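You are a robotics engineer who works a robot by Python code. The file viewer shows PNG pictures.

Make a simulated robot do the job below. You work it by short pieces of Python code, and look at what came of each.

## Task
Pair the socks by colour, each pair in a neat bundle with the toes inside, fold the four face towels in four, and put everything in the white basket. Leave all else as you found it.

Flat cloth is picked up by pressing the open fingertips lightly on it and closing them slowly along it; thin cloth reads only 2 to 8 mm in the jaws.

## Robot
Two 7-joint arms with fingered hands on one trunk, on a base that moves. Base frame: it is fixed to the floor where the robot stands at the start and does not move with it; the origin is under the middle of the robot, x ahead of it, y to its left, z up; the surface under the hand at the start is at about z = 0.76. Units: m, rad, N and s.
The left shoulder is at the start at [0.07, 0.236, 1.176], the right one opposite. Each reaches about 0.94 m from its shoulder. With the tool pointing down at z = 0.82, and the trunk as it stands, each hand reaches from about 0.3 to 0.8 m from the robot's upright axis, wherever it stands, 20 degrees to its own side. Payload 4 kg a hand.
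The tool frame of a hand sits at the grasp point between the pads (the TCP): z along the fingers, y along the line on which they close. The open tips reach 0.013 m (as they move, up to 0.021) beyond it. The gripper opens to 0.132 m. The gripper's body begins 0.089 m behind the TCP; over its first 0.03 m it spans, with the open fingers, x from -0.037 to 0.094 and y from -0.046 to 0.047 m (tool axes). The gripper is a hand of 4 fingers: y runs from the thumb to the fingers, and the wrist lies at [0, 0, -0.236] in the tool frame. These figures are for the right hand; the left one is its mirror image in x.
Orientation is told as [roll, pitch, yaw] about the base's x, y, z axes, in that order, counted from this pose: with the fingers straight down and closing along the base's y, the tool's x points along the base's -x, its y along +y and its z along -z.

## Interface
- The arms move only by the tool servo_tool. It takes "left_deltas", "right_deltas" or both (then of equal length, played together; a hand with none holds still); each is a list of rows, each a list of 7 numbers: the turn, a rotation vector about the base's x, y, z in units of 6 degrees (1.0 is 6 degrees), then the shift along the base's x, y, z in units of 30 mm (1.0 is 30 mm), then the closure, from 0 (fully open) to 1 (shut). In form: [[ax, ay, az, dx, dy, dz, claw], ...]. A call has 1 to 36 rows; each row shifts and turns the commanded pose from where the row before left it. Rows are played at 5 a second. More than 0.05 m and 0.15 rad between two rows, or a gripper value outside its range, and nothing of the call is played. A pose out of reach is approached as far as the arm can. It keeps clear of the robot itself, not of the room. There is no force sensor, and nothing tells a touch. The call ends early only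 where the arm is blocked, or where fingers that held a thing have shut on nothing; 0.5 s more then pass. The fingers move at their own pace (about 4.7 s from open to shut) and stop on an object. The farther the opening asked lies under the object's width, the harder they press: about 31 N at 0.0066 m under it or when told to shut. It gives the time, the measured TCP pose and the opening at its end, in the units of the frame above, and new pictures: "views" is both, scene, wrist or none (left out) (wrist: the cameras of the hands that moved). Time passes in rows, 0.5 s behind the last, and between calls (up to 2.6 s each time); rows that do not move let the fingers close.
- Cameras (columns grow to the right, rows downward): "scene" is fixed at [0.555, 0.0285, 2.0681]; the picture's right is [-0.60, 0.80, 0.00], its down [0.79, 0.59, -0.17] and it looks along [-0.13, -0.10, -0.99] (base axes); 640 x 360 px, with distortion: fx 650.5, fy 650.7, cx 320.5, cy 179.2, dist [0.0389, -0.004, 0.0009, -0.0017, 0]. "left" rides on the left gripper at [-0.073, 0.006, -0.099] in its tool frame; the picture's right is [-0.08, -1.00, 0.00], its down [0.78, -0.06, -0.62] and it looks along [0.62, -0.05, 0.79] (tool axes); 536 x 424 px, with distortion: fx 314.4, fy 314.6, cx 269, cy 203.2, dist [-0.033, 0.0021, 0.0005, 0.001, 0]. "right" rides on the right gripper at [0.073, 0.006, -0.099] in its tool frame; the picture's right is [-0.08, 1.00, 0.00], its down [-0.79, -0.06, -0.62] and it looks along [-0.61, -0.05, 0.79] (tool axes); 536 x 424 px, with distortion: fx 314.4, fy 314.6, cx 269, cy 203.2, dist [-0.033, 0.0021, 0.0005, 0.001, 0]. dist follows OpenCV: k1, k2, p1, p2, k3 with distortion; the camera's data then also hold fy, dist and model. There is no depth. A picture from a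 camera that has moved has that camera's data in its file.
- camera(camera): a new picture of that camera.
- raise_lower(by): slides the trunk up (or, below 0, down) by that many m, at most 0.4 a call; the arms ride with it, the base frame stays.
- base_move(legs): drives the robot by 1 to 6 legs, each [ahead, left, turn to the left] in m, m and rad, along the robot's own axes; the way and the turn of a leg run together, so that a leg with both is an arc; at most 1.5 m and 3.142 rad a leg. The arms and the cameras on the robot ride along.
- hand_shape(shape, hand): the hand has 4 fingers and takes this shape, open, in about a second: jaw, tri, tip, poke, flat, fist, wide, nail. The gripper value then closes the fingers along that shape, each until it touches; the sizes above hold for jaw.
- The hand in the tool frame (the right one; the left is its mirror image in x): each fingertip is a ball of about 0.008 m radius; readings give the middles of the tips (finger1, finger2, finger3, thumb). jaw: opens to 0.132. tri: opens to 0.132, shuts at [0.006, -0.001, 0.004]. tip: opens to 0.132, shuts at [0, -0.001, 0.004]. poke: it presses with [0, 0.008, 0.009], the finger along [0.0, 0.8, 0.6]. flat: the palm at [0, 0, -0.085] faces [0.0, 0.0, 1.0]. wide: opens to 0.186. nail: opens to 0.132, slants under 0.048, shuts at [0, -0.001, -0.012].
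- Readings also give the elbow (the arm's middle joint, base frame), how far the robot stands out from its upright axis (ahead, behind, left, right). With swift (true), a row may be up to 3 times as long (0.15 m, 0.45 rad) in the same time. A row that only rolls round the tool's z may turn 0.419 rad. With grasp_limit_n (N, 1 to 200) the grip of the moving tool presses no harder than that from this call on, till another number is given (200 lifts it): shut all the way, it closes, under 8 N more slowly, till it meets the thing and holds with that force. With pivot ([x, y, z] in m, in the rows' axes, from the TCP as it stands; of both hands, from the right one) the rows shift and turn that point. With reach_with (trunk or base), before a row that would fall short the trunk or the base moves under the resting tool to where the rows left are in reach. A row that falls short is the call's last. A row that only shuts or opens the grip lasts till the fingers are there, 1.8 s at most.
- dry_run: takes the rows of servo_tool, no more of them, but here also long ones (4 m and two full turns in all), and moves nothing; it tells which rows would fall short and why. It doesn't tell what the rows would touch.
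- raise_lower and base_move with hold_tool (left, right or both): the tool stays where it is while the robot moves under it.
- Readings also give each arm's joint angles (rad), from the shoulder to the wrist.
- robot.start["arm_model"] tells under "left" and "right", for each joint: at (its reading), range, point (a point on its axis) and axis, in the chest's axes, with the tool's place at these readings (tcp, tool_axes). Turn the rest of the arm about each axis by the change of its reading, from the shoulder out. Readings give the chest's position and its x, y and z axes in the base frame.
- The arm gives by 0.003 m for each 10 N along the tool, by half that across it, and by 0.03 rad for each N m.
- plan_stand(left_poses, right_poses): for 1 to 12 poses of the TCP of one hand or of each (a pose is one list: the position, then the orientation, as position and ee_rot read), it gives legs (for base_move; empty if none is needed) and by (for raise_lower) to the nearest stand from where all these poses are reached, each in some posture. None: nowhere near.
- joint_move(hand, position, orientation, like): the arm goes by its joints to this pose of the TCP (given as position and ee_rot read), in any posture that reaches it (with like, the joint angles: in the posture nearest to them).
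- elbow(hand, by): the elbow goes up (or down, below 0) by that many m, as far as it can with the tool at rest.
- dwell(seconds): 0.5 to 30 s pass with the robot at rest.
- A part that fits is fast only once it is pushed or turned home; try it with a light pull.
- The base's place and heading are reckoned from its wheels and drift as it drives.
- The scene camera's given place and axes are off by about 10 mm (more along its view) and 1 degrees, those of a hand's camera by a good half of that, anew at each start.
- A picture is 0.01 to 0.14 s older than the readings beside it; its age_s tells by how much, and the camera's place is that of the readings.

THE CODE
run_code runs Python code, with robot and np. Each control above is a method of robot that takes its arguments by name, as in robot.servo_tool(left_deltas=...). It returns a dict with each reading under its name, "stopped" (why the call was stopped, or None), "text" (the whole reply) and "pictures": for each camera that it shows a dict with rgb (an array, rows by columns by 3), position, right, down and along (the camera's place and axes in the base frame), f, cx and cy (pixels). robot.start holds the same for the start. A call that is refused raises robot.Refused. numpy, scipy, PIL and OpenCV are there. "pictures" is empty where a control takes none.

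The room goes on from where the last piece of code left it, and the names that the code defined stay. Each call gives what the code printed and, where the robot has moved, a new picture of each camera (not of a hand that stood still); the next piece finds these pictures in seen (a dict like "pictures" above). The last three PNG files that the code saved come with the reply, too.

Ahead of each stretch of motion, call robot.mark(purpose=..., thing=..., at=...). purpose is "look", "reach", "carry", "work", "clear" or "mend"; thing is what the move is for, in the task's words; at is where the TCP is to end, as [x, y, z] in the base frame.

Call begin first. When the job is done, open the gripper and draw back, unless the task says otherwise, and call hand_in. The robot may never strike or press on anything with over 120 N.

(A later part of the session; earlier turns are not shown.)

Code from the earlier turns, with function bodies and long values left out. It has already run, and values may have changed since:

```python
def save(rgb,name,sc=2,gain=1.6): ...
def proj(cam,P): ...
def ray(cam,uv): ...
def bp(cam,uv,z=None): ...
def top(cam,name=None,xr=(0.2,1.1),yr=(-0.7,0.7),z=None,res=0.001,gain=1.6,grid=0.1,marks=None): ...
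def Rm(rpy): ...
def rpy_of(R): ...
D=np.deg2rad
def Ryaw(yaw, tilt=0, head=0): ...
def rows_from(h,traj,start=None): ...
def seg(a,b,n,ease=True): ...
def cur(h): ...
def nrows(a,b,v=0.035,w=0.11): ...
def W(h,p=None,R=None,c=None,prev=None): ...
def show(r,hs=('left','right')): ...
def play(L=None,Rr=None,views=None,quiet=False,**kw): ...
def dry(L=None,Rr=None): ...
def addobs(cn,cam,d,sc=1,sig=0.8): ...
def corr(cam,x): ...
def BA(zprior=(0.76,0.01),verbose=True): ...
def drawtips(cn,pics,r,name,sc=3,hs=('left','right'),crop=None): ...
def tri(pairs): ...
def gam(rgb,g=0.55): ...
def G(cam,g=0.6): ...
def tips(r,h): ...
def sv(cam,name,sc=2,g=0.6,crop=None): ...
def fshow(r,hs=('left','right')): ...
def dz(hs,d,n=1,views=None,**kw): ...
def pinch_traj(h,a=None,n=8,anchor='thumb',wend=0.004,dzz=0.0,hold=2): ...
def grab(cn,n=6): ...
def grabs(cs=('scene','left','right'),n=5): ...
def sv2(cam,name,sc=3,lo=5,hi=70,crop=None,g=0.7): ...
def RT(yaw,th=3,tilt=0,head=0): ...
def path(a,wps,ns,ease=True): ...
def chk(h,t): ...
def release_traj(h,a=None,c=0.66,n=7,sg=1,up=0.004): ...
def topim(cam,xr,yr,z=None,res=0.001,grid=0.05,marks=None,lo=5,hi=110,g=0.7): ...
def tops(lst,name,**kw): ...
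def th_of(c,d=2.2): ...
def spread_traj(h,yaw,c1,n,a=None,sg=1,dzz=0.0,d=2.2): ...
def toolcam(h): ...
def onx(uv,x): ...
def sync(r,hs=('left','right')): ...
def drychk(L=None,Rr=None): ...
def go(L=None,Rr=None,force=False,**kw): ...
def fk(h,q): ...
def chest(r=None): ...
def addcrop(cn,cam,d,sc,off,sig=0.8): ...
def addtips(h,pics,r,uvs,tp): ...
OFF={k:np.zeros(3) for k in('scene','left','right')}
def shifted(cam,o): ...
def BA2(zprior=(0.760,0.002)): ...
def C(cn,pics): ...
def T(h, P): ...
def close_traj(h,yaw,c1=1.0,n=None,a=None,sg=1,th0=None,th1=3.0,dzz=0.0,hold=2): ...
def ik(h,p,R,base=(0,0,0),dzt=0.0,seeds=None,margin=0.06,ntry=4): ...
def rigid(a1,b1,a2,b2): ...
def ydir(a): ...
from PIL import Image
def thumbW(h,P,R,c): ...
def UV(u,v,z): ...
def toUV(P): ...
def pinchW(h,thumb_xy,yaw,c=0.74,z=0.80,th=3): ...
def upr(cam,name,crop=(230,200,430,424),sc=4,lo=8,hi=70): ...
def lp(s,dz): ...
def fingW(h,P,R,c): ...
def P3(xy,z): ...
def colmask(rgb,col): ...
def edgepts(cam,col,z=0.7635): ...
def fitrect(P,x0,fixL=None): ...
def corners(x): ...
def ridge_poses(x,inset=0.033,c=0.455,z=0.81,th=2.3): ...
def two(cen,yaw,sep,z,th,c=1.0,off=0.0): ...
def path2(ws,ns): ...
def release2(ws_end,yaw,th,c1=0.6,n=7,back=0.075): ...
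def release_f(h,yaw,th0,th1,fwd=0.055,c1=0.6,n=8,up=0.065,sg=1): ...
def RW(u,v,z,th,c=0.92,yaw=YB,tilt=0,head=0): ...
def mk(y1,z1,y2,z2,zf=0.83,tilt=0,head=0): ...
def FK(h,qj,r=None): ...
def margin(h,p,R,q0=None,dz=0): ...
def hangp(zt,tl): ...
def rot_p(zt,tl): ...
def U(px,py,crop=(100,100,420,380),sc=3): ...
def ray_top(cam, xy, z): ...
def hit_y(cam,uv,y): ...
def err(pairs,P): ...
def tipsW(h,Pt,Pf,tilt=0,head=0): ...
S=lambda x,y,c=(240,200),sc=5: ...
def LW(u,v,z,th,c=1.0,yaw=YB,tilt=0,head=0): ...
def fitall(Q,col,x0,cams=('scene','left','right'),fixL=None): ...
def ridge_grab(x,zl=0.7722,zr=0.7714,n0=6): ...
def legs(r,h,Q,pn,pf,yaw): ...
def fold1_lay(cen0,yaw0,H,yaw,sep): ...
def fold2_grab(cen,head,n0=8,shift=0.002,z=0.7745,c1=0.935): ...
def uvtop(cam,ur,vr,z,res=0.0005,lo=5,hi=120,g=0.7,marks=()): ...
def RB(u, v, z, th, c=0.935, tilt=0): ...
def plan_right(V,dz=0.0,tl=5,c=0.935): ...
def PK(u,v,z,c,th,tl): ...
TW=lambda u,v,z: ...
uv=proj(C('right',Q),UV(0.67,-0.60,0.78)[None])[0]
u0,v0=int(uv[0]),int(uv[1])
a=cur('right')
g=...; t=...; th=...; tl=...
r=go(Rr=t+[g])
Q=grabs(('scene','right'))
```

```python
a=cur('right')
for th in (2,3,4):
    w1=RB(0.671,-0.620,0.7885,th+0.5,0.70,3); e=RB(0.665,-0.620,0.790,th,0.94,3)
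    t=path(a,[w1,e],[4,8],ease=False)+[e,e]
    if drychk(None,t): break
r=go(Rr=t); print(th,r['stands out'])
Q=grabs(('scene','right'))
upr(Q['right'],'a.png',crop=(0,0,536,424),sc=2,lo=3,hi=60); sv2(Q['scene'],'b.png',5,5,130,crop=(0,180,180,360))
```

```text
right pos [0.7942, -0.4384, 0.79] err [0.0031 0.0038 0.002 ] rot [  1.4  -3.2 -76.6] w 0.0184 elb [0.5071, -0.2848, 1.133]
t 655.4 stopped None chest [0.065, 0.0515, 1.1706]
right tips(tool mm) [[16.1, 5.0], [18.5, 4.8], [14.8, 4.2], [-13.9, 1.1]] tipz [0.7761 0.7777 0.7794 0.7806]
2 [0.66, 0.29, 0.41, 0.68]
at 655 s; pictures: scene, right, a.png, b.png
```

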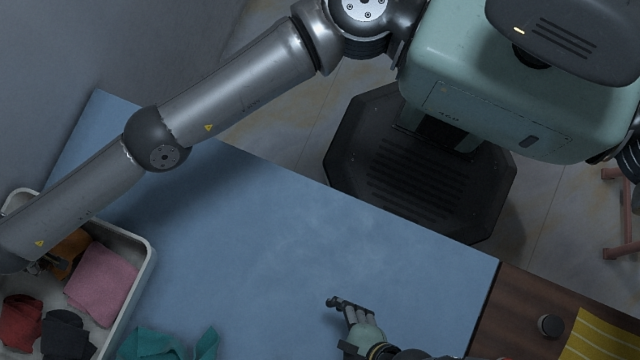

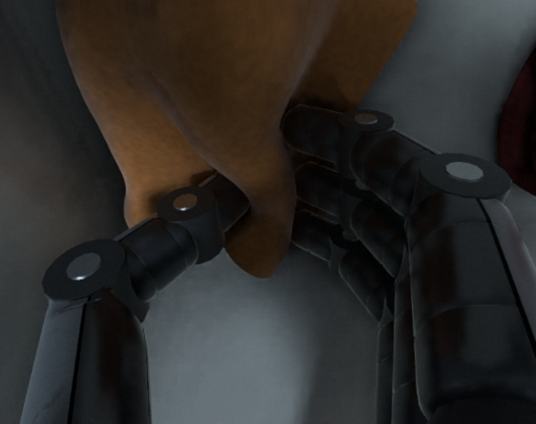

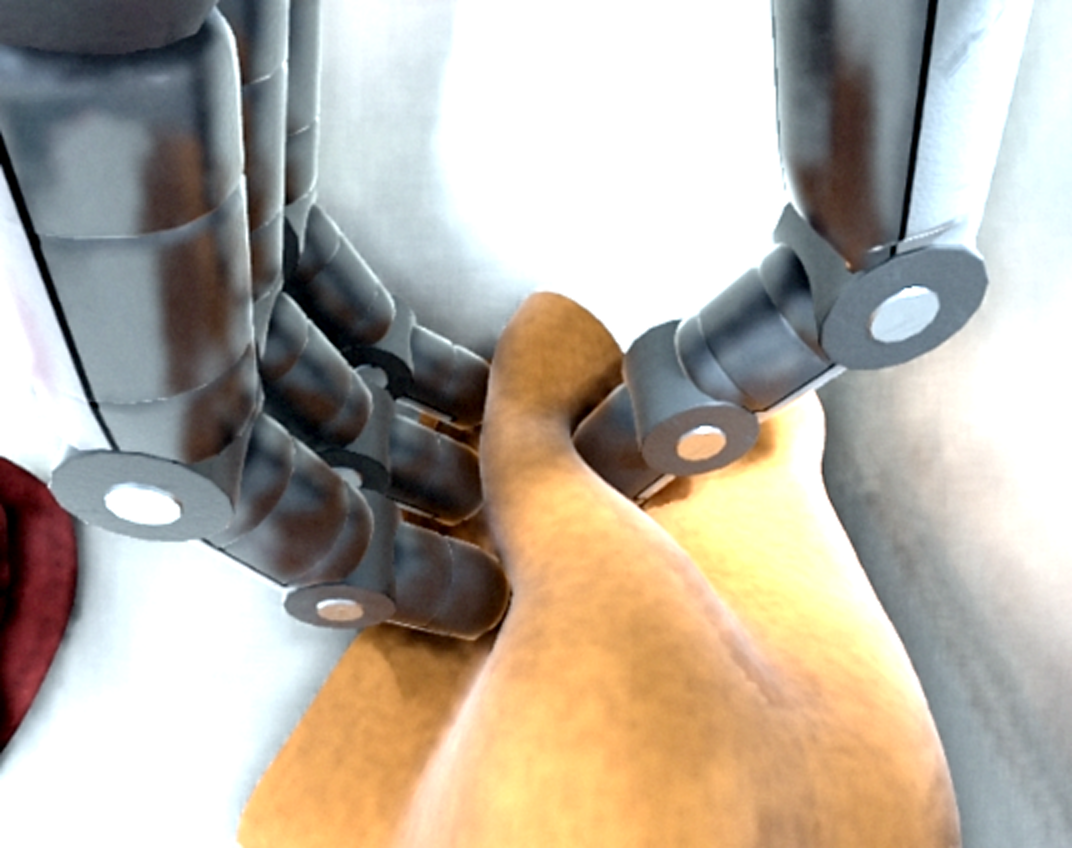

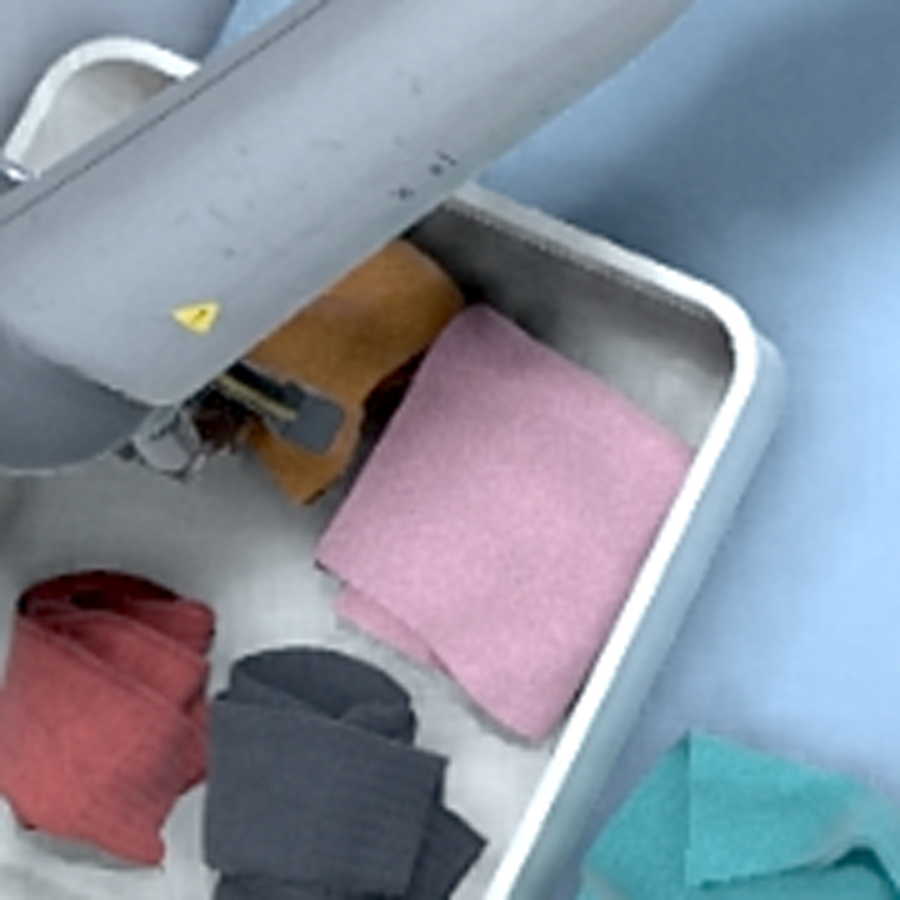

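```python
a=cur('right')
t=path(a,[RB(0.678,-0.618,0.85,5,0.94,3),RB(0.685,-0.585,0.955,10,0.94,4)],[4,6])
r=go(Rr=t+[t[-1]]); print(r['stands out'])
Q=grabs(n=9)
uv=proj(C('left',Q),UV(0.685,-0.585,0.93)[None])[0]; u0,v0=int(uv[0]),int(uv[1])
upr(Q['left'],'a.png',crop=(max(0,u0-70),max(0,v0-60),u0+70,min(424,v0+60)),sc=8,lo=3,hi=80); upr(Q['right'],'b.png',crop=(0,0,536,424),sc=2,lo=3,hi=80)
```

```text
right pos [0.8045, -0.399, 0.9541] err [0.0021 0.0044 0.0011] rot [  9.1  -4.1 -76.5] w 0.0153 elb [0.4631, -0.356, 1.246]
t 658.0 stopped None chest [0.065, 0.0508, 1.1721]
right tips(tool mm) [[14.2, 4.6], [18.5, 4.8], [14.1, 4.9], [-11.9, 2.5]] tipz [0.9422 0.9443 0.9452 0.9418]
[0.67, 0.29, 0.41, 0.64]
at 659 s; pictures: scene, right, a.png, b.png
```

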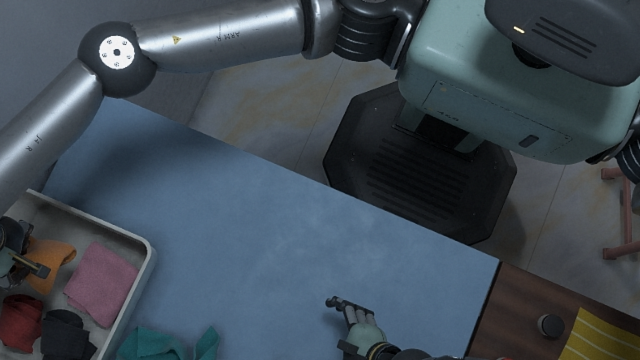

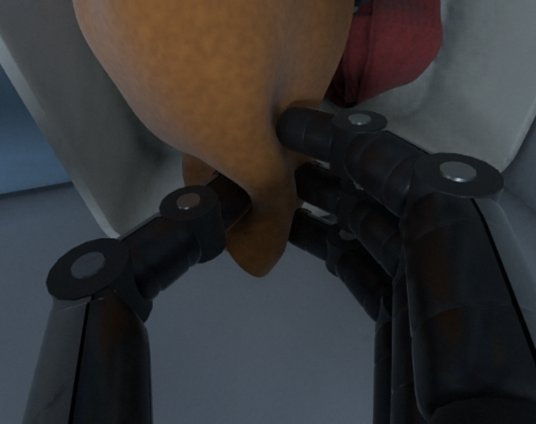

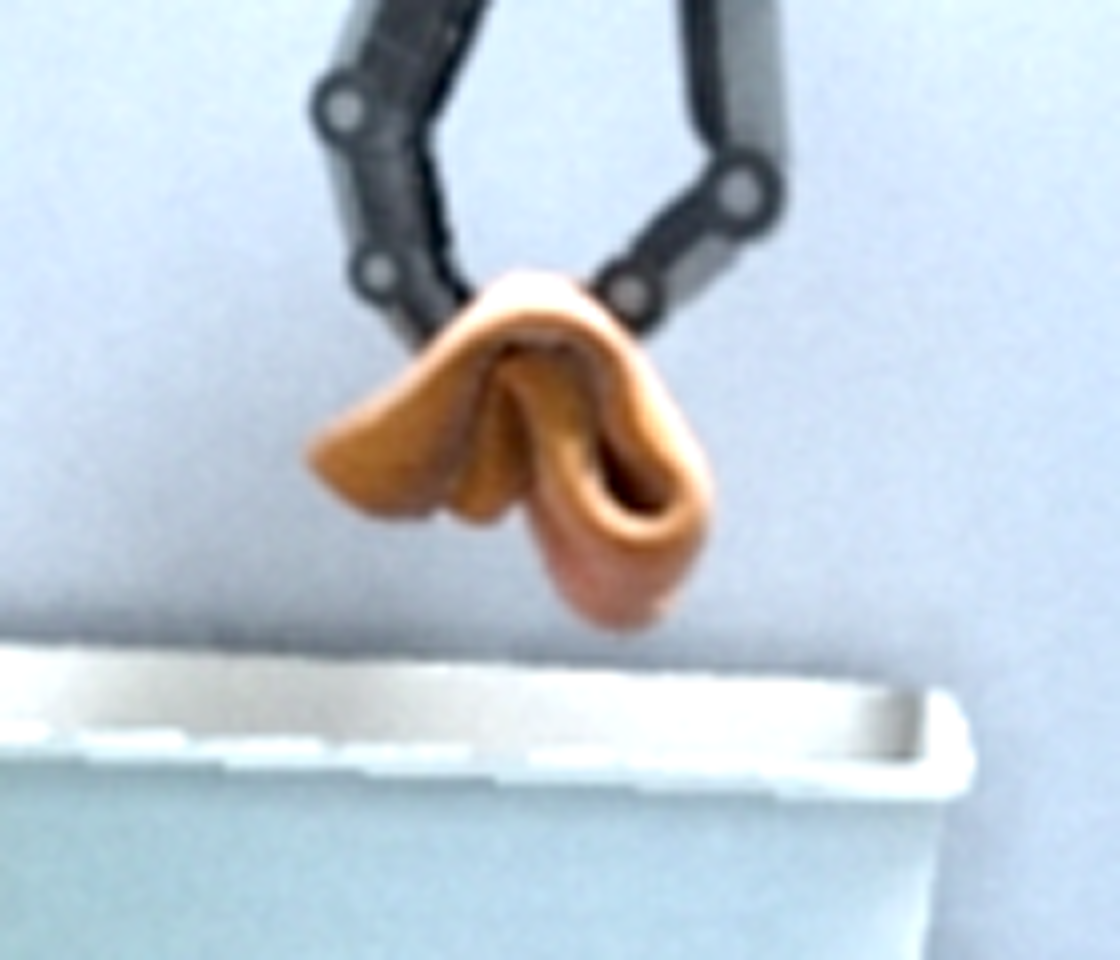

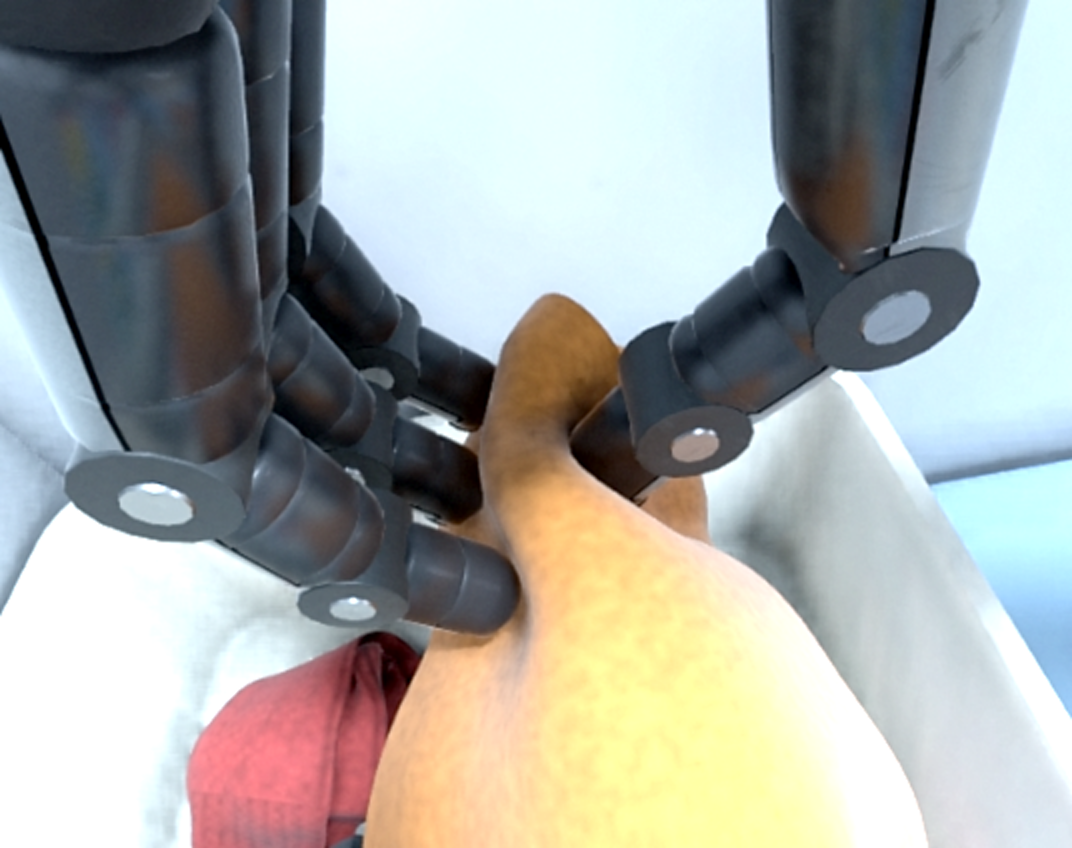

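```python
a=cur('right'); aL=cur('left')
wR=[RB(0.63,-0.42,0.965,8,0.94,3),RB(0.545,-0.26,0.93,2,0.94,0),RB(0.52,-0.19,0.85,0,0.94,0),RB(0.545,-0.18,0.825,2,0.94,0),RB(0.585,-0.18,0.812,8,0.94,0)]
tR=path(a,wR,[6,6,4,3,3])
tR+=seg(tR[-1],RB(0.583,-0.18,0.812,6,0.5,0),9,ease=False)
tR+=seg(tR[-1],RB(0.58,-0.185,0.865,3,0.45,0),4)
tL=seg(aL,LW(0.575,0.02,0.825,0,0.3,yaw=104,tilt=30,head=-76),12)
r=go(L=tL,Rr=tR)
Q=grabs(n=9)
uv=proj(C('left',Q),UV(0.57,-0.17,0.775)[None])[0]; u0,v0=int(uv[0]),int(uv[1])
upr(Q['left'],'a.png',crop=(max(0,u0-100),max(0,v0-50),u0+100,min(424,v0+70)),sc=6,lo=3,hi=90); upr(Q['right'],'b.png',crop=(0,0,536,424),sc=2,lo=3,hi=80)
```

```text
left pos [0.5486, 0.1521, 0.8257] err [-0.0009 -0.0016  0.0017] rot [  0.   29.6 104.1] w 0.0911 elb [0.344, 0.5149, 1.195]
right pos [0.609, -0.0341, 0.8649] err [0.0021 0.0049 0.0019] rot [  2.4   0.1 -76.5] w 0.068 elb [0.4938, -0.2922, 1.262]
t 666.0 stopped None chest [0.0643, 0.0522, 1.1716]
left tips(tool mm) [[54.3, 5.4], [54.1, 6.0], [53.9, 6.3], [-55.3, 3.6]] tipz [0.8014 0.8123 0.8233 0.8144]
right tips(tool mm) [[41.9, 5.9], [41.3, 5.5], [42.4, 4.8], [-42.6, 3.5]] tipz [0.8528 0.8531 0.8539 0.8516]
at 666 s; pictures: scene, right, left, a.png, b.png
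```

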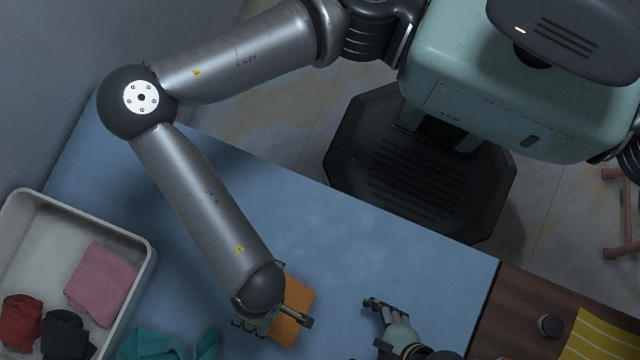

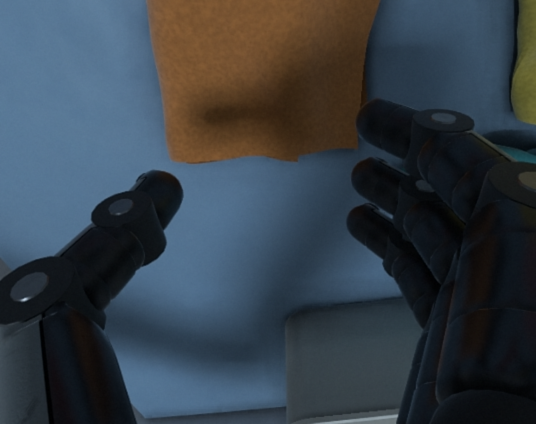

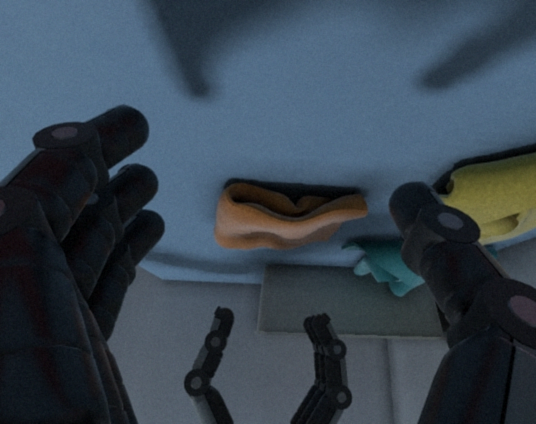

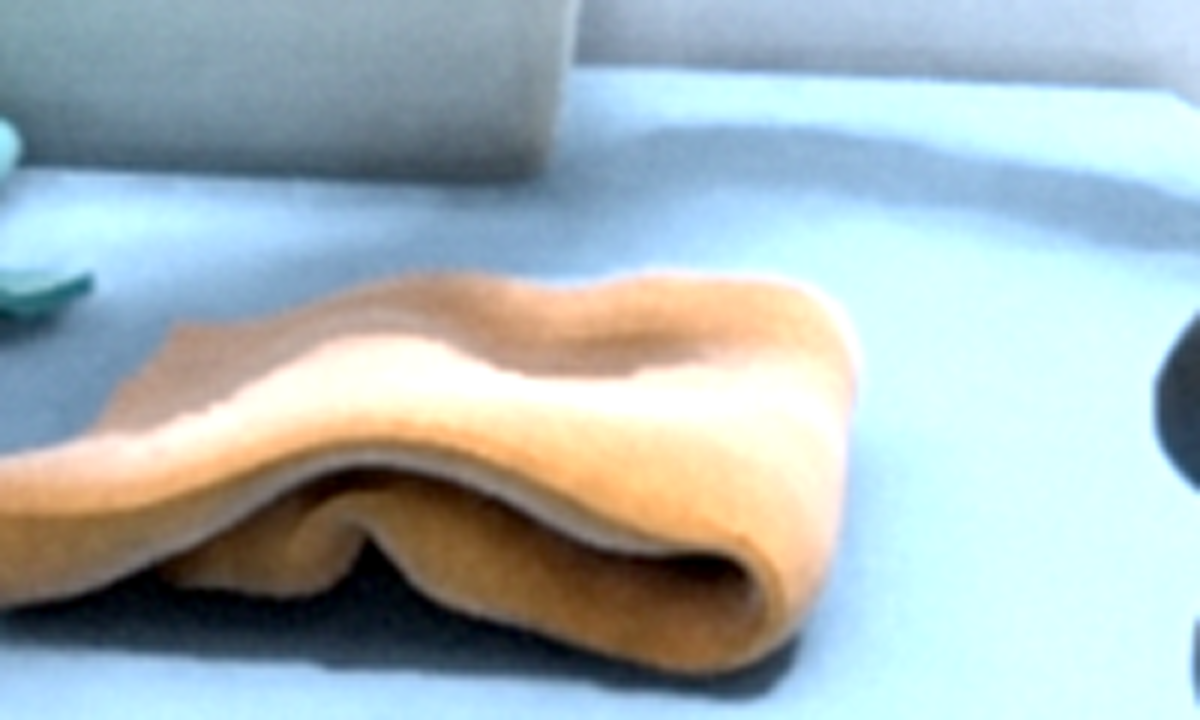

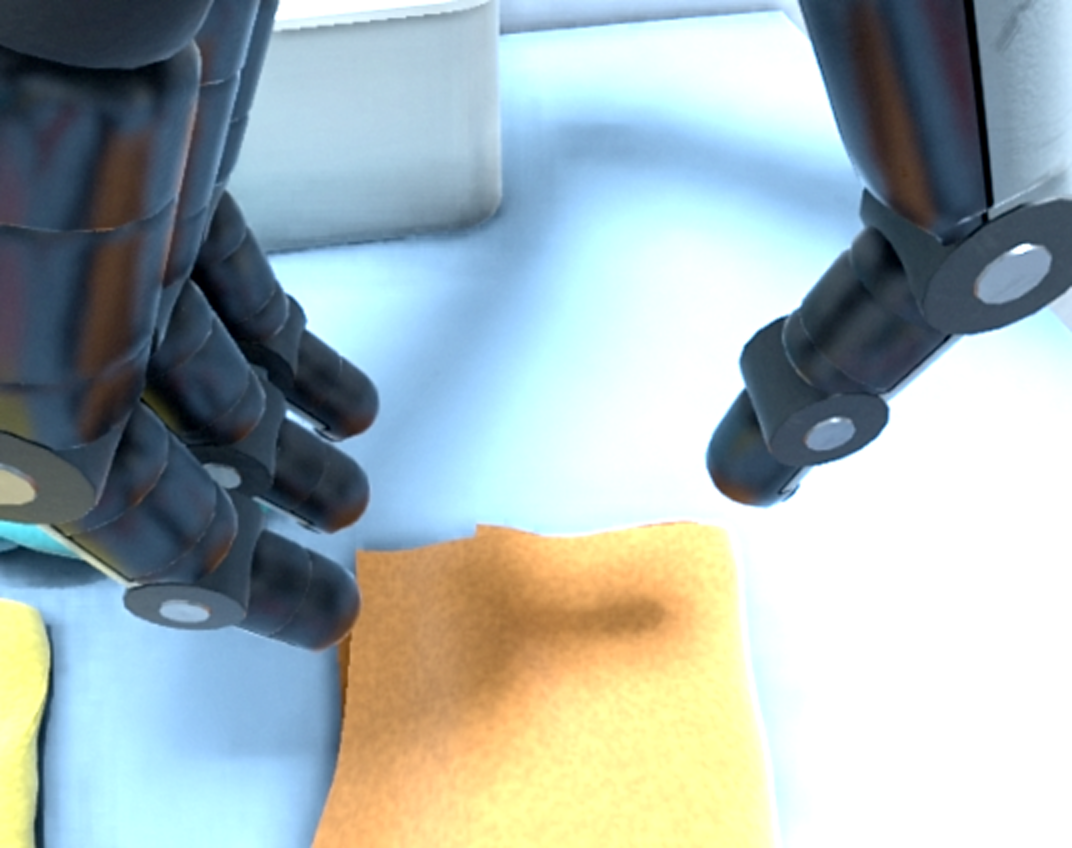

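```python
Image.fromarray(np.hstack([uvtop(C(c,Q),(0.47,0.68),(-0.26,-0.06),0.78,res=0.0003,hi=h_) for c,h_ in (('right',80),('scene',110))])).save('b.png')
cl=C('left',Q); cp=(u0-100,v0-50,u0+100,v0+70)
def hit_v(cam,uv,v):
    d=ray(cam,[uv])[0]; o=np.array(cam['position']); n=np.array([-np.sin(D(13.5)),np.cos(D(13.5)),0]); P=o+d*(v-o@n)/(d@n); return np.r_[toUV(P),P[2]].round(4)
for n,p,vs in (('apex tube',(835,540),(-0.105,-0.115)),('loop bottom',(710,672),(-0.105,-0.115)),('apex open',(858,350),(-0.21,-0.22)),('top open',(700,272),(-0.21,-0.22)),('mid top',(760,355),(-0.16,)),('pleat',(370,490),(-0.11,-0.12)),('lower end',(160,575),(-0.115,-0.125))):
    print(n,[hit_v(cl,U(*p,crop=cp,sc=6),v) for v in vs])
```

```text
apex tube [array([ 0.5368, -0.105 ,  0.7806]), array([ 0.5355, -0.115 ,  0.7768])]
loop bottom [array([ 0.5516, -0.105 ,  0.7602]), array([ 0.551 , -0.115 ,  0.7555])]
apex open [array([ 0.5232, -0.21  ,  0.7778]), array([ 0.5219, -0.22  ,  0.7751])]
top open [array([ 0.5532, -0.21  ,  0.7906]), array([ 0.5528, -0.22  ,  0.7883])]
mid top [array([ 0.5448, -0.16  ,  0.7897])]
pleat [array([ 0.5992, -0.11  ,  0.7815]), array([ 0.6006, -0.12  ,  0.7778])]
lower end [array([ 0.6297, -0.115 ,  0.7648]), array([ 0.6324, -0.125 ,  0.7605])]
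at 666 s; pictures: b.png
```

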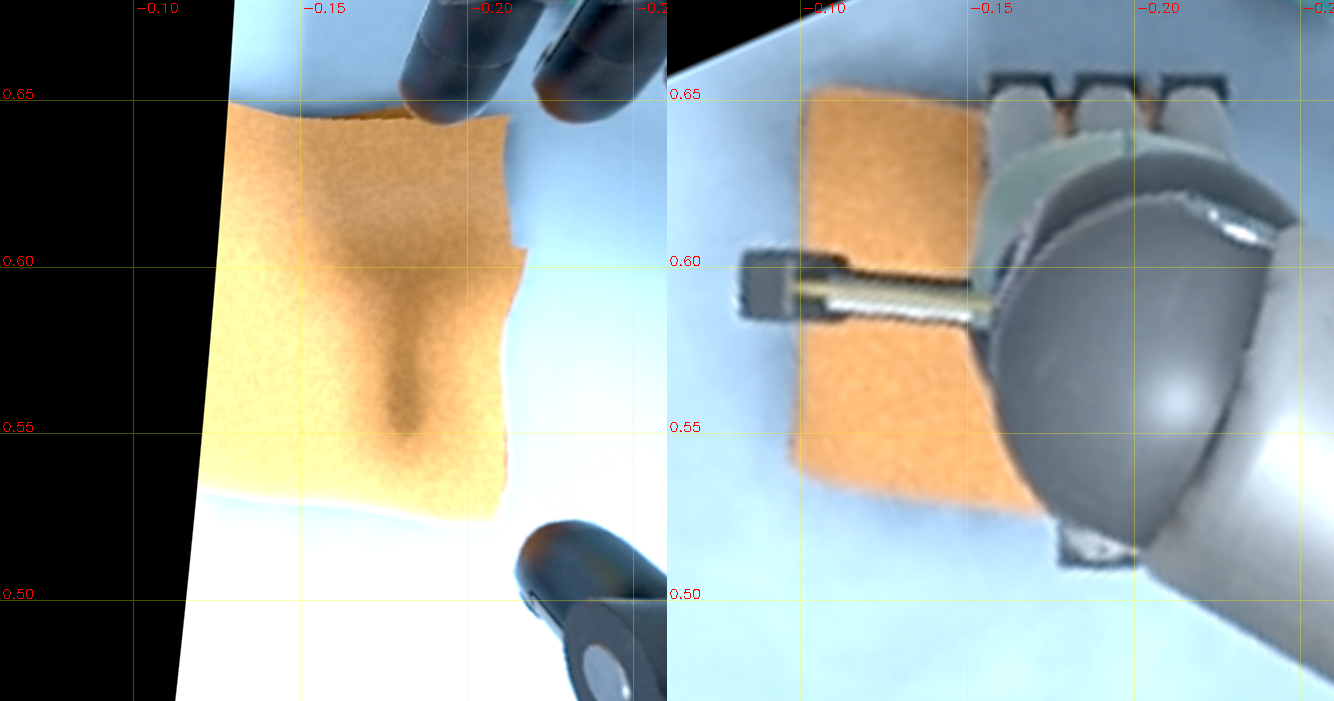

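```python
a=cur('right')
V0=-0.155
w0=tipsW('right',UV(0.508,V0+0.001,0.80),UV(0.556,V0-0.002,0.825))
w1=tipsW('right',UV(0.514,V0+0.001,0.7705),UV(0.555,V0-0.002,0.7935))
w2=tipsW('right',UV(0.527,V0,0.7705),UV(0.556,V0-0.002,0.791))
t=path(a,[w0,w1],[7,4])+path(w1,[w2],[4])
r=go(Rr=t+[w2]); print(np.c_[toUV(tips(r,'right')+OFF['right']),tips(r,'right')[:,2]].round(4))
Q=grabs(('left','right'),n=7)
upr(Q['left'],'a.png',crop=(u0-100,v0-50,u0+100,v0+70),sc=6,lo=3,hi=80); upr(Q['right'],'b.png',crop=(0,0,536,424),sc=2,lo=3,hi=70)
```

```text
DRY: right hand would fall short: row 5, 6, 7 (row 5: joint 5, 7 at its end (1 is at the shoulder); short by 0.009 m and 0.052 rad; another posture of the arm reaches the last pose; with reach_with the robot looks for a place from which the rows are in reach)
right fingertips at the last pose, as now bent (base frame): [[0.595, 0.011, 0.805], [0.599, -0.012, 0.805], [0.602, -0.035, 0.805], [0.532, -0.023, 0.754]]
Traceback (most recent call last):
  File "code229", line 7, in <module>
    r=go(Rr=t+[w2]); print(np.c_[toUV(tips(r,'right')+OFF['right']),tips(r,'right')[:,2]].round(4))
  File "code31", line 22, in go
    if not drychk(L,Rr) and not force: raise Exception('not in reach; nothing moved')
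                                       ^^^^^^^^^^^^^^^^^^^^^^^^^^^^^^^^^^^^^^^^^^^^^^
Exception: not in reach; nothing moved
at 666 s; pictures: scene
```

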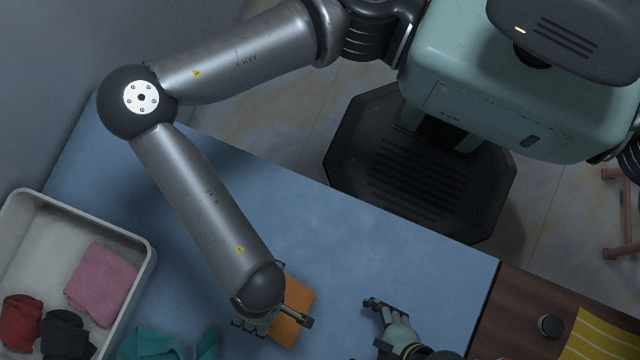

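```python
a=cur('right')
wa=RW(0.56,-0.185,0.865,-5,0.6,yaw=15)
w0=tipsW('right',UV(0.556,V0-0.002,0.828),UV(0.506,V0+0.002,0.805))
w1=tipsW('right',UV(0.556,V0-0.002,0.7935),UV(0.513,V0+0.002,0.7705))
w2=tipsW('right',UV(0.557,V0-0.002,0.791),UV(0.527,V0+0.001,0.7705))
t=path(a,[wa,w0,w1],[12,12,4])+path(w1,[w2],[4])
r=go(Rr=t+[w2]); print(np.c_[toUV(tips(r,'right')+OFF['right']),tips(r,'right')[:,2]].round(4))
Q=grabs(('left','right'),n=7)
upr(Q['left'],'a.png',crop=(u0-100,v0-50,u0+100,v0+70),sc=6,lo=3,hi=80); upr(Q['right'],'b.png',crop=(0,0,536,424),sc=2,lo=3,hi=70)
```

```text
right pos [0.5624, -0.0174, 0.7821] err [0.0024 0.0035 0.0009] rot [-31.   -0.2  97.9] w 0.015 elb [0.516, -0.261, 1.2039]
t 673.8 stopped None chest [0.0641, 0.0525, 1.1696]
right tips(tool mm) [[13.8, 4.8], [15.8, 5.4], [14.9, 4.2], [-14.3, 2.5]] tipz [0.7628 0.7613 0.7629 0.7793]
[[ 0.5309 -0.1759  0.7708]
 [ 0.5317 -0.153   0.7693]
 [ 0.5341 -0.1303  0.7709]
 [ 0.5559 -0.155   0.7873]]
at 674 s; pictures: scene, right, a.png, b.png
```

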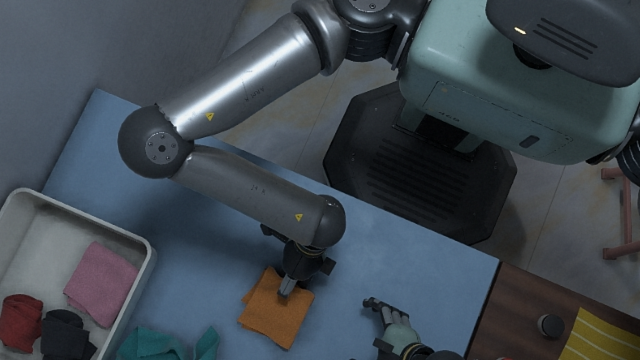

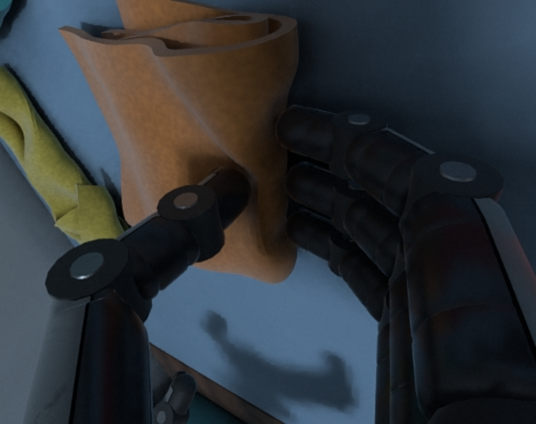

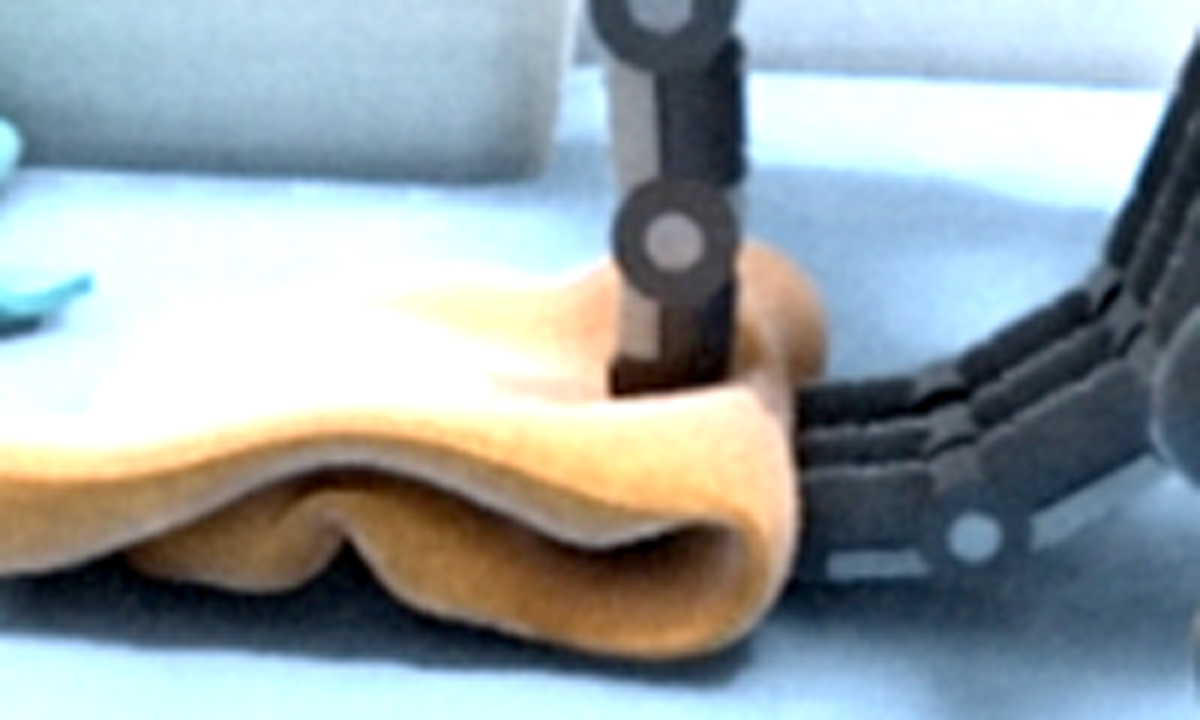

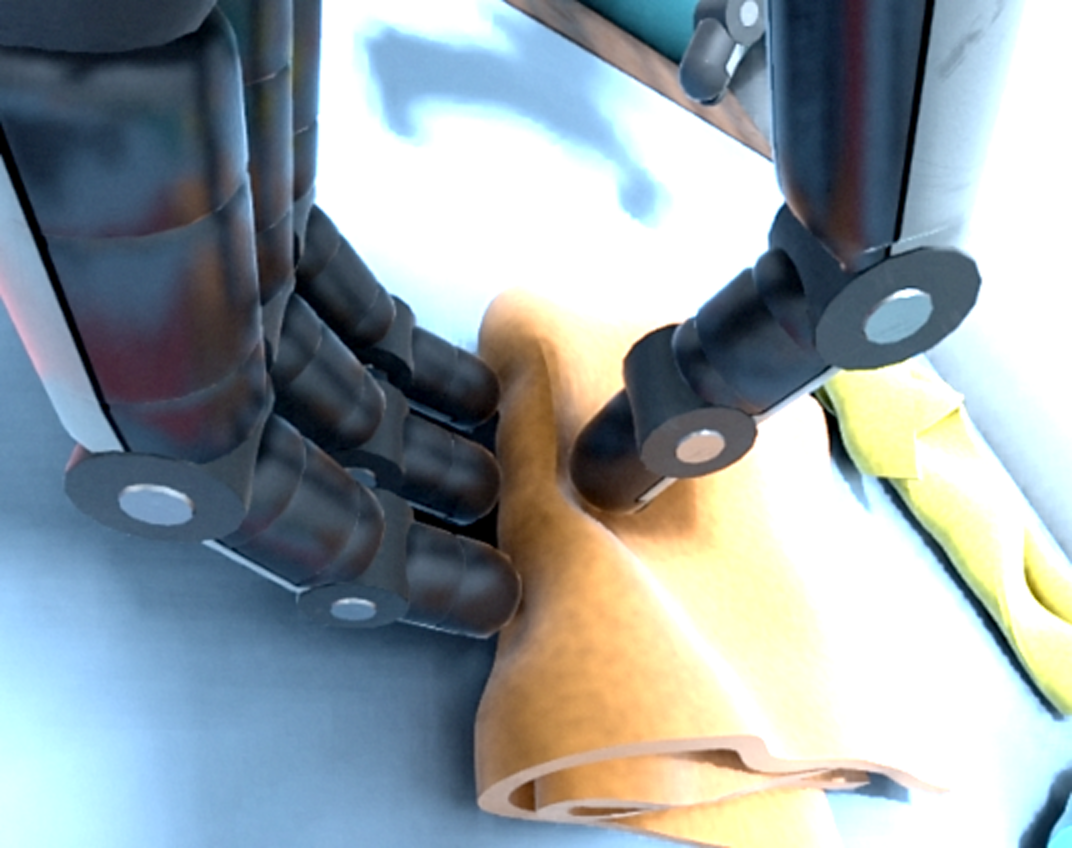

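```python
upr(Q['right'],'b.png',crop=(50,0,320,110),sc=5.5,lo=3,hi=75)
```

```text
at 674 s; pictures: b.png
```

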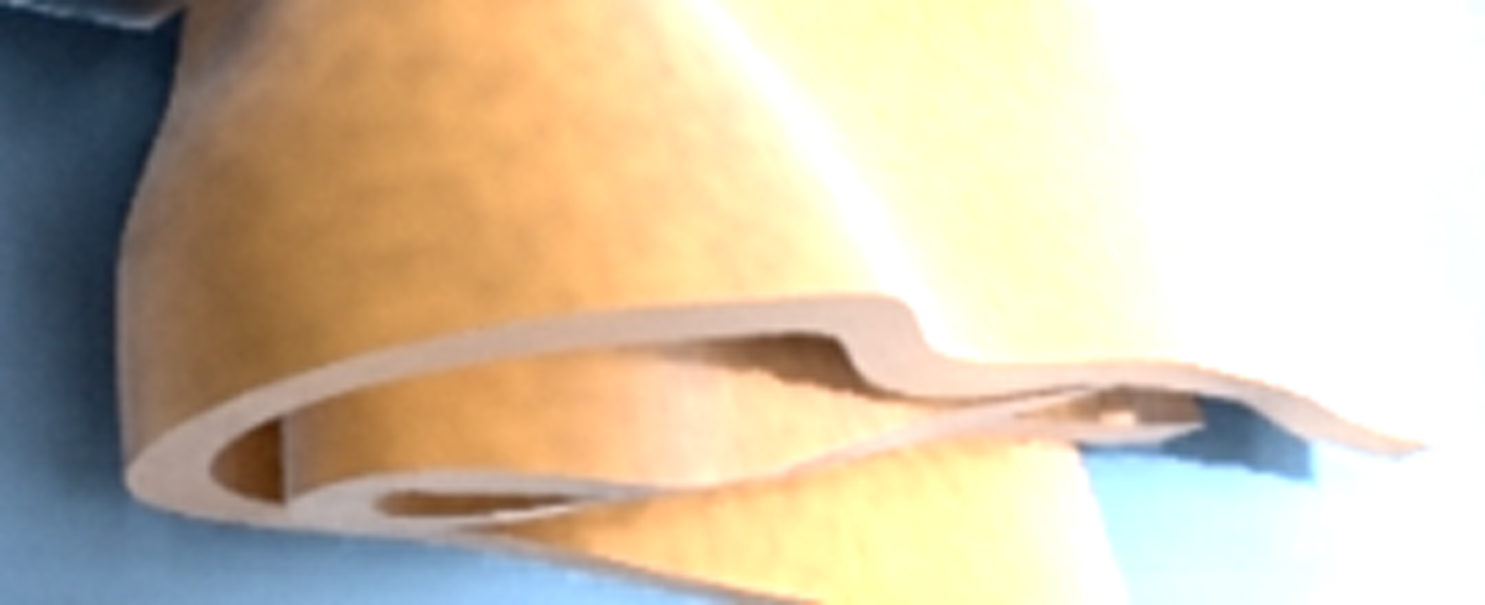

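```python
a=cur('right')
e=(a[0]+UV(0.003,0,0.0),a[1],0.97)
r=go(Rr=seg(a,e,3,ease=False)+[e,e])
w=r['right_gripper_width']; tp=r['right_fingertips']; gap=tp[1][1]-tp[3][1]-0.016; print('gap',gap)
if gap>0.008:
    t=path(e,[RW(0.56,-0.16,0.83,-22,0.97,yaw=100),RW(0.585,-0.18,0.895,-14,0.97,yaw=103.5)],[4,5])
    r=go(Rr=t+[t[-1]])
Q=grabs(n=7)
uv=proj(C('left',Q),UV(0.585,-0.15,0.85)[None])[0]; u0,v0=int(uv[0]),int(uv[1])
upr(Q['left'],'a.png',crop=(u0-100,v0-80,u0+100,min(424,v0+90)),sc=5,lo=3,hi=90); upr(Q['right'],'b.png',crop=(0,0,536,424),sc=2,lo=3,hi=80)
```

```text
right pos [0.5651, -0.0172, 0.7827] err [0.0021 0.003  0.0015] rot [-31.   -0.2  97.9] w 0.0105 elb [0.5151, -0.2631, 1.2043]
t 675.2 stopped None chest [0.0641, 0.0526, 1.1696]
right tips(tool mm) [[9.2, 4.7], [15.2, 5.1], [9.9, 4.7], [-9.2, 1.0]] tipz [0.7659 0.7625 0.7656 0.7786]
gap 0.008399999999999998
right pos [0.613, -0.0291, 0.8944] err [0.0024 0.0039 0.0014] rot [-14.8  -0.3 103.4] w 0.0088 elb [0.478, -0.316, 1.2751]
t 677.7 stopped None chest [0.0643, 0.0524, 1.17]
right tips(tool mm) [[8.2, 4.7], [16.2, 5.6], [8.9, 2.8], [-8.4, 0.8]] tipz [0.8796 0.8768 0.8815 0.8878]
at 680 s; pictures: scene, right, a.png, b.png
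```

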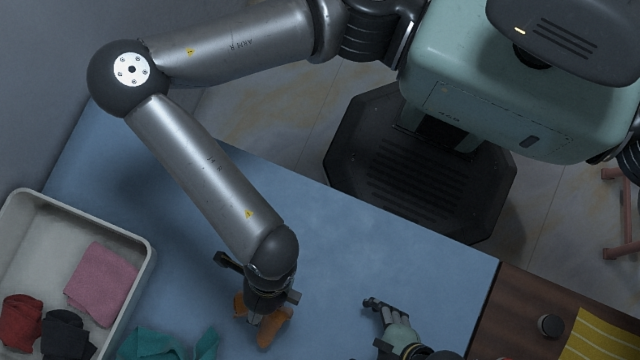

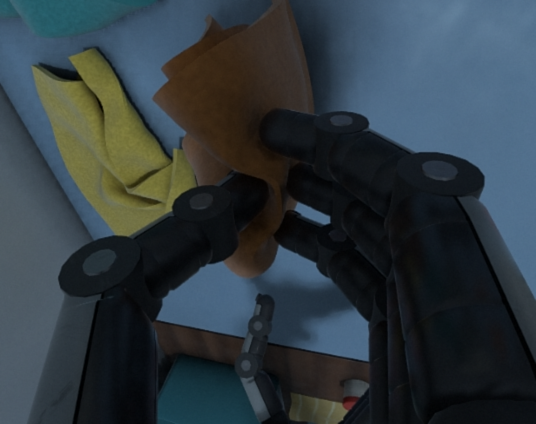

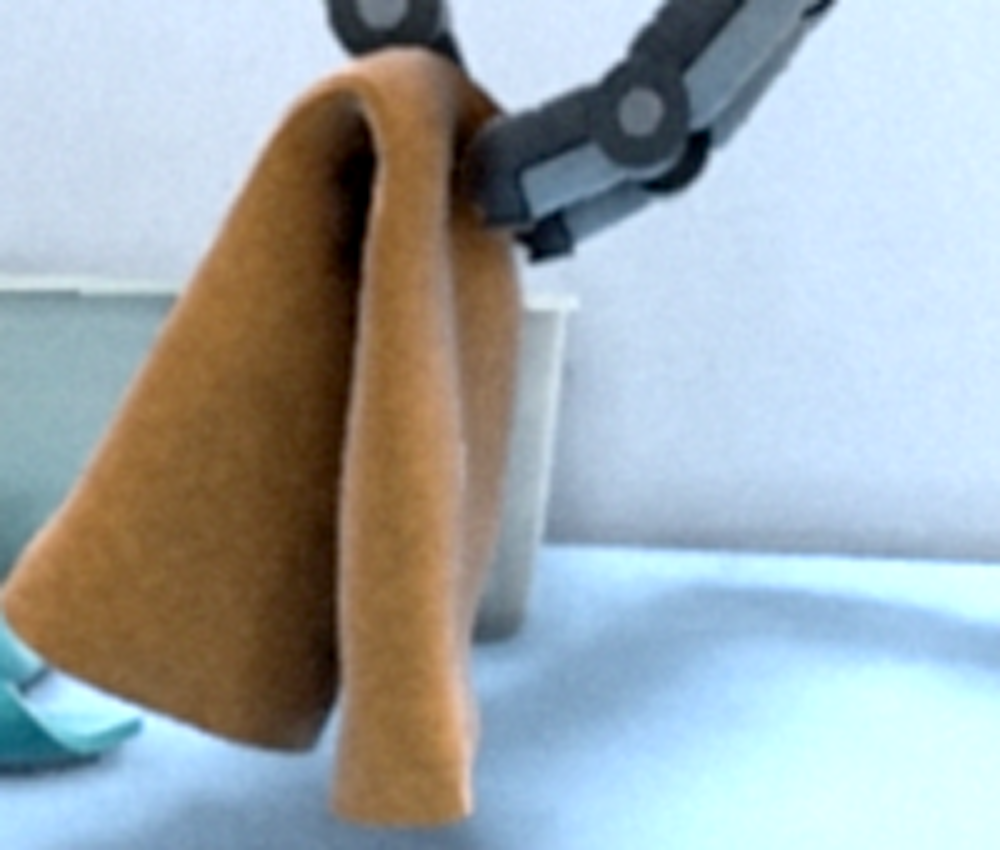

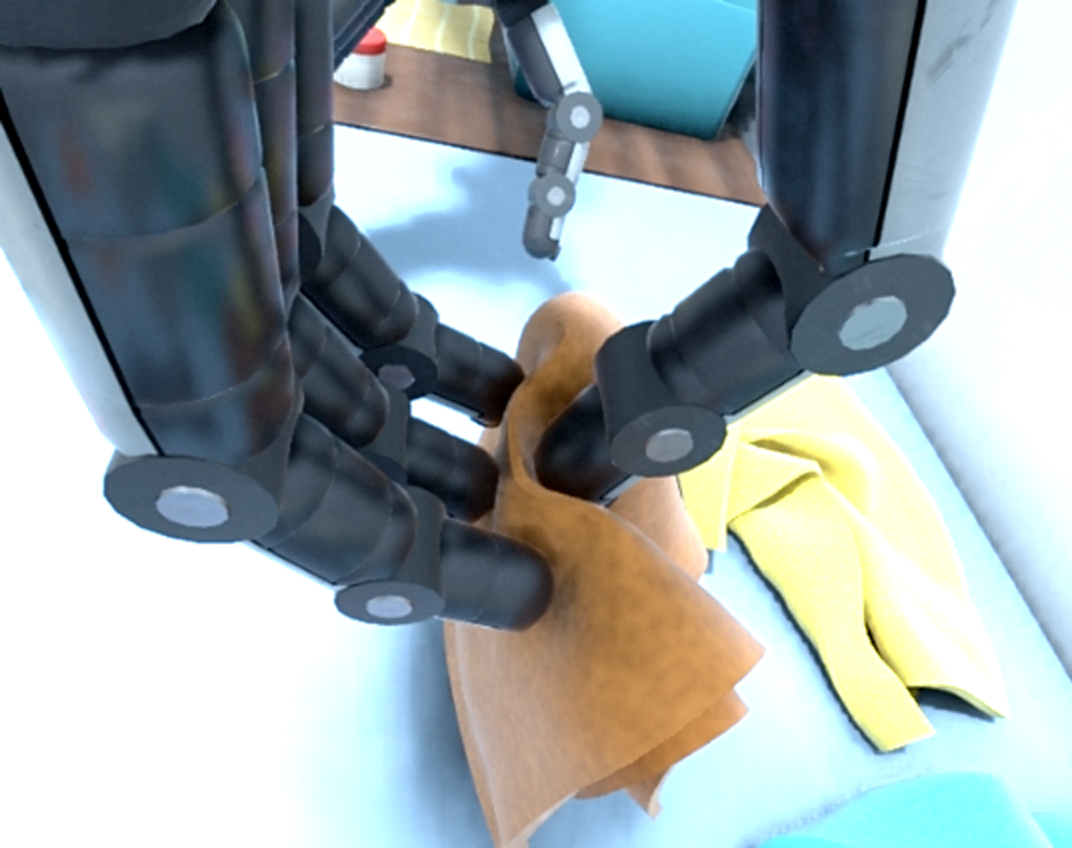

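```python
cl=C('left',Q); cp=(u0-100,v0-80,u0+100,min(424,v0+90))
for n,p,vs in (('top',(390,55),(-0.125,)),('lead end',(400,825),(-0.12,-0.13)),('trail end',(5,605),(-0.125,-0.135)),('trail mid end',(300,750),(-0.18,-0.19))):
    print(n,[hit_v(cl,U(*p,crop=cp,sc=5),v) for v in vs])
def RF(u,v,z,th,c=0.97,tilt=0): return RW(u,v,z,th,c,yaw=103.5,tilt=tilt,head=-76.5)
a=cur('right')
carry=[RF(0.61,-0.30,0.99,-12,tilt=3),RF(0.69,-0.48,1.0,-16,tilt=10),RF(0.735,-0.585,0.97,-20,tilt=15),RF(0.745,-0.598,0.905,-22,tilt=15)]
lay=[RF(0.742,-0.60,0.878,-24,tilt=15),RF(0.715,-0.602,0.859,-24,tilt=15),RF(0.688,-0.604,0.835,-17,tilt=15),RF(0.667,-0.606,0.812,-6,tilt=15)]
rel=[RF(0.659,-0.606,0.801,3,tilt=15),RF(0.655,-0.606,0.802,9,0.8,15),RF(0.654,-0.606,0.81,10,0.7,15),RF(0.657,-0.60,0.85,8,0.68,15),RF(0.675,-0.53,0.915,2,0.5,10)]
t1=path(a,carry,[6,6,5,5]); t2=path(t1[-1],lay,[3,3,3,3]); t3=path(t2[-1],rel,[3,3,2,3,5])
print(drychk(None,t1),drychk(None,t1[::3]+t2+t3))
for w in carry+lay+rel:
    pts=[w[0]+OFF['right']+w[1]@np.array(p) for p in ([0.094,0.02,-0.089],[0.094,-0.02,-0.089])]
    print(margin('right',w[0],w[1])[0],round(min(toUV(p)[1] for p in pts),3))
```

```text
top [array([ 0.6007, -0.125 ,  0.905 ])]
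lead end [array([ 0.5963, -0.12  ,  0.7911]), array([ 0.5975, -0.13  ,  0.7879])]
trail end [array([ 0.6628, -0.125 ,  0.823 ]), array([ 0.6666, -0.135 ,  0.8211])]
trail mid end [array([ 0.6243, -0.18  ,  0.7866]), array([ 0.6262, -0.19  ,  0.7839])]
DRY: right hand would fall short: row 27, 28, 29 (row 27: joint 3 at its end (1 is at the shoulder); short by 0.003 m and 0.017 rad; another posture of the arm reaches the last pose; with reach_with the robot looks for a place from which the rows are in reach)
right fingertips at the last pose, as now bent (base frame): [[0.78, -0.373, 0.914], [0.767, -0.353, 0.909], [0.769, -0.329, 0.908], [0.79, -0.347, 0.913]]
True False
0.228 -0.39
0.203 -0.559
0.319 -0.656
0.443 -0.67
0.509 -0.672
0.528 -0.674
0.457 -0.675
0.35 -0.675
0.249 -0.675
-0.197 -0.675
-0.276 -0.675
-0.013 -0.669
0.12 -0.608
at 680 s; pictures: scene
```

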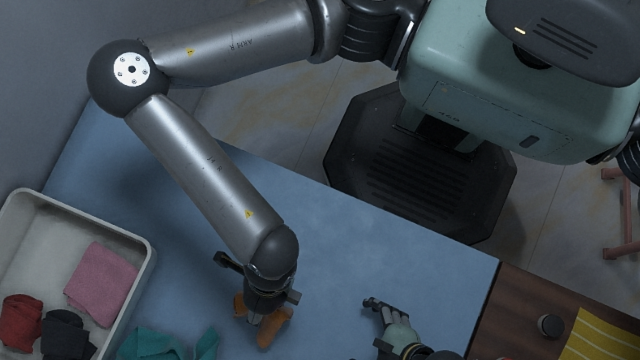

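```python
Q=grabs()
sv2(Q['scene'],'s.png',sc=2,lo=5,hi=200)
sv2(Q['left'],'l.png',sc=2,lo=5,hi=120)
sv2(Q['right'],'r.png',sc=2,lo=5,hi=120)
```

```text
at 680 s; pictures: s.png, l.png, r.png
```

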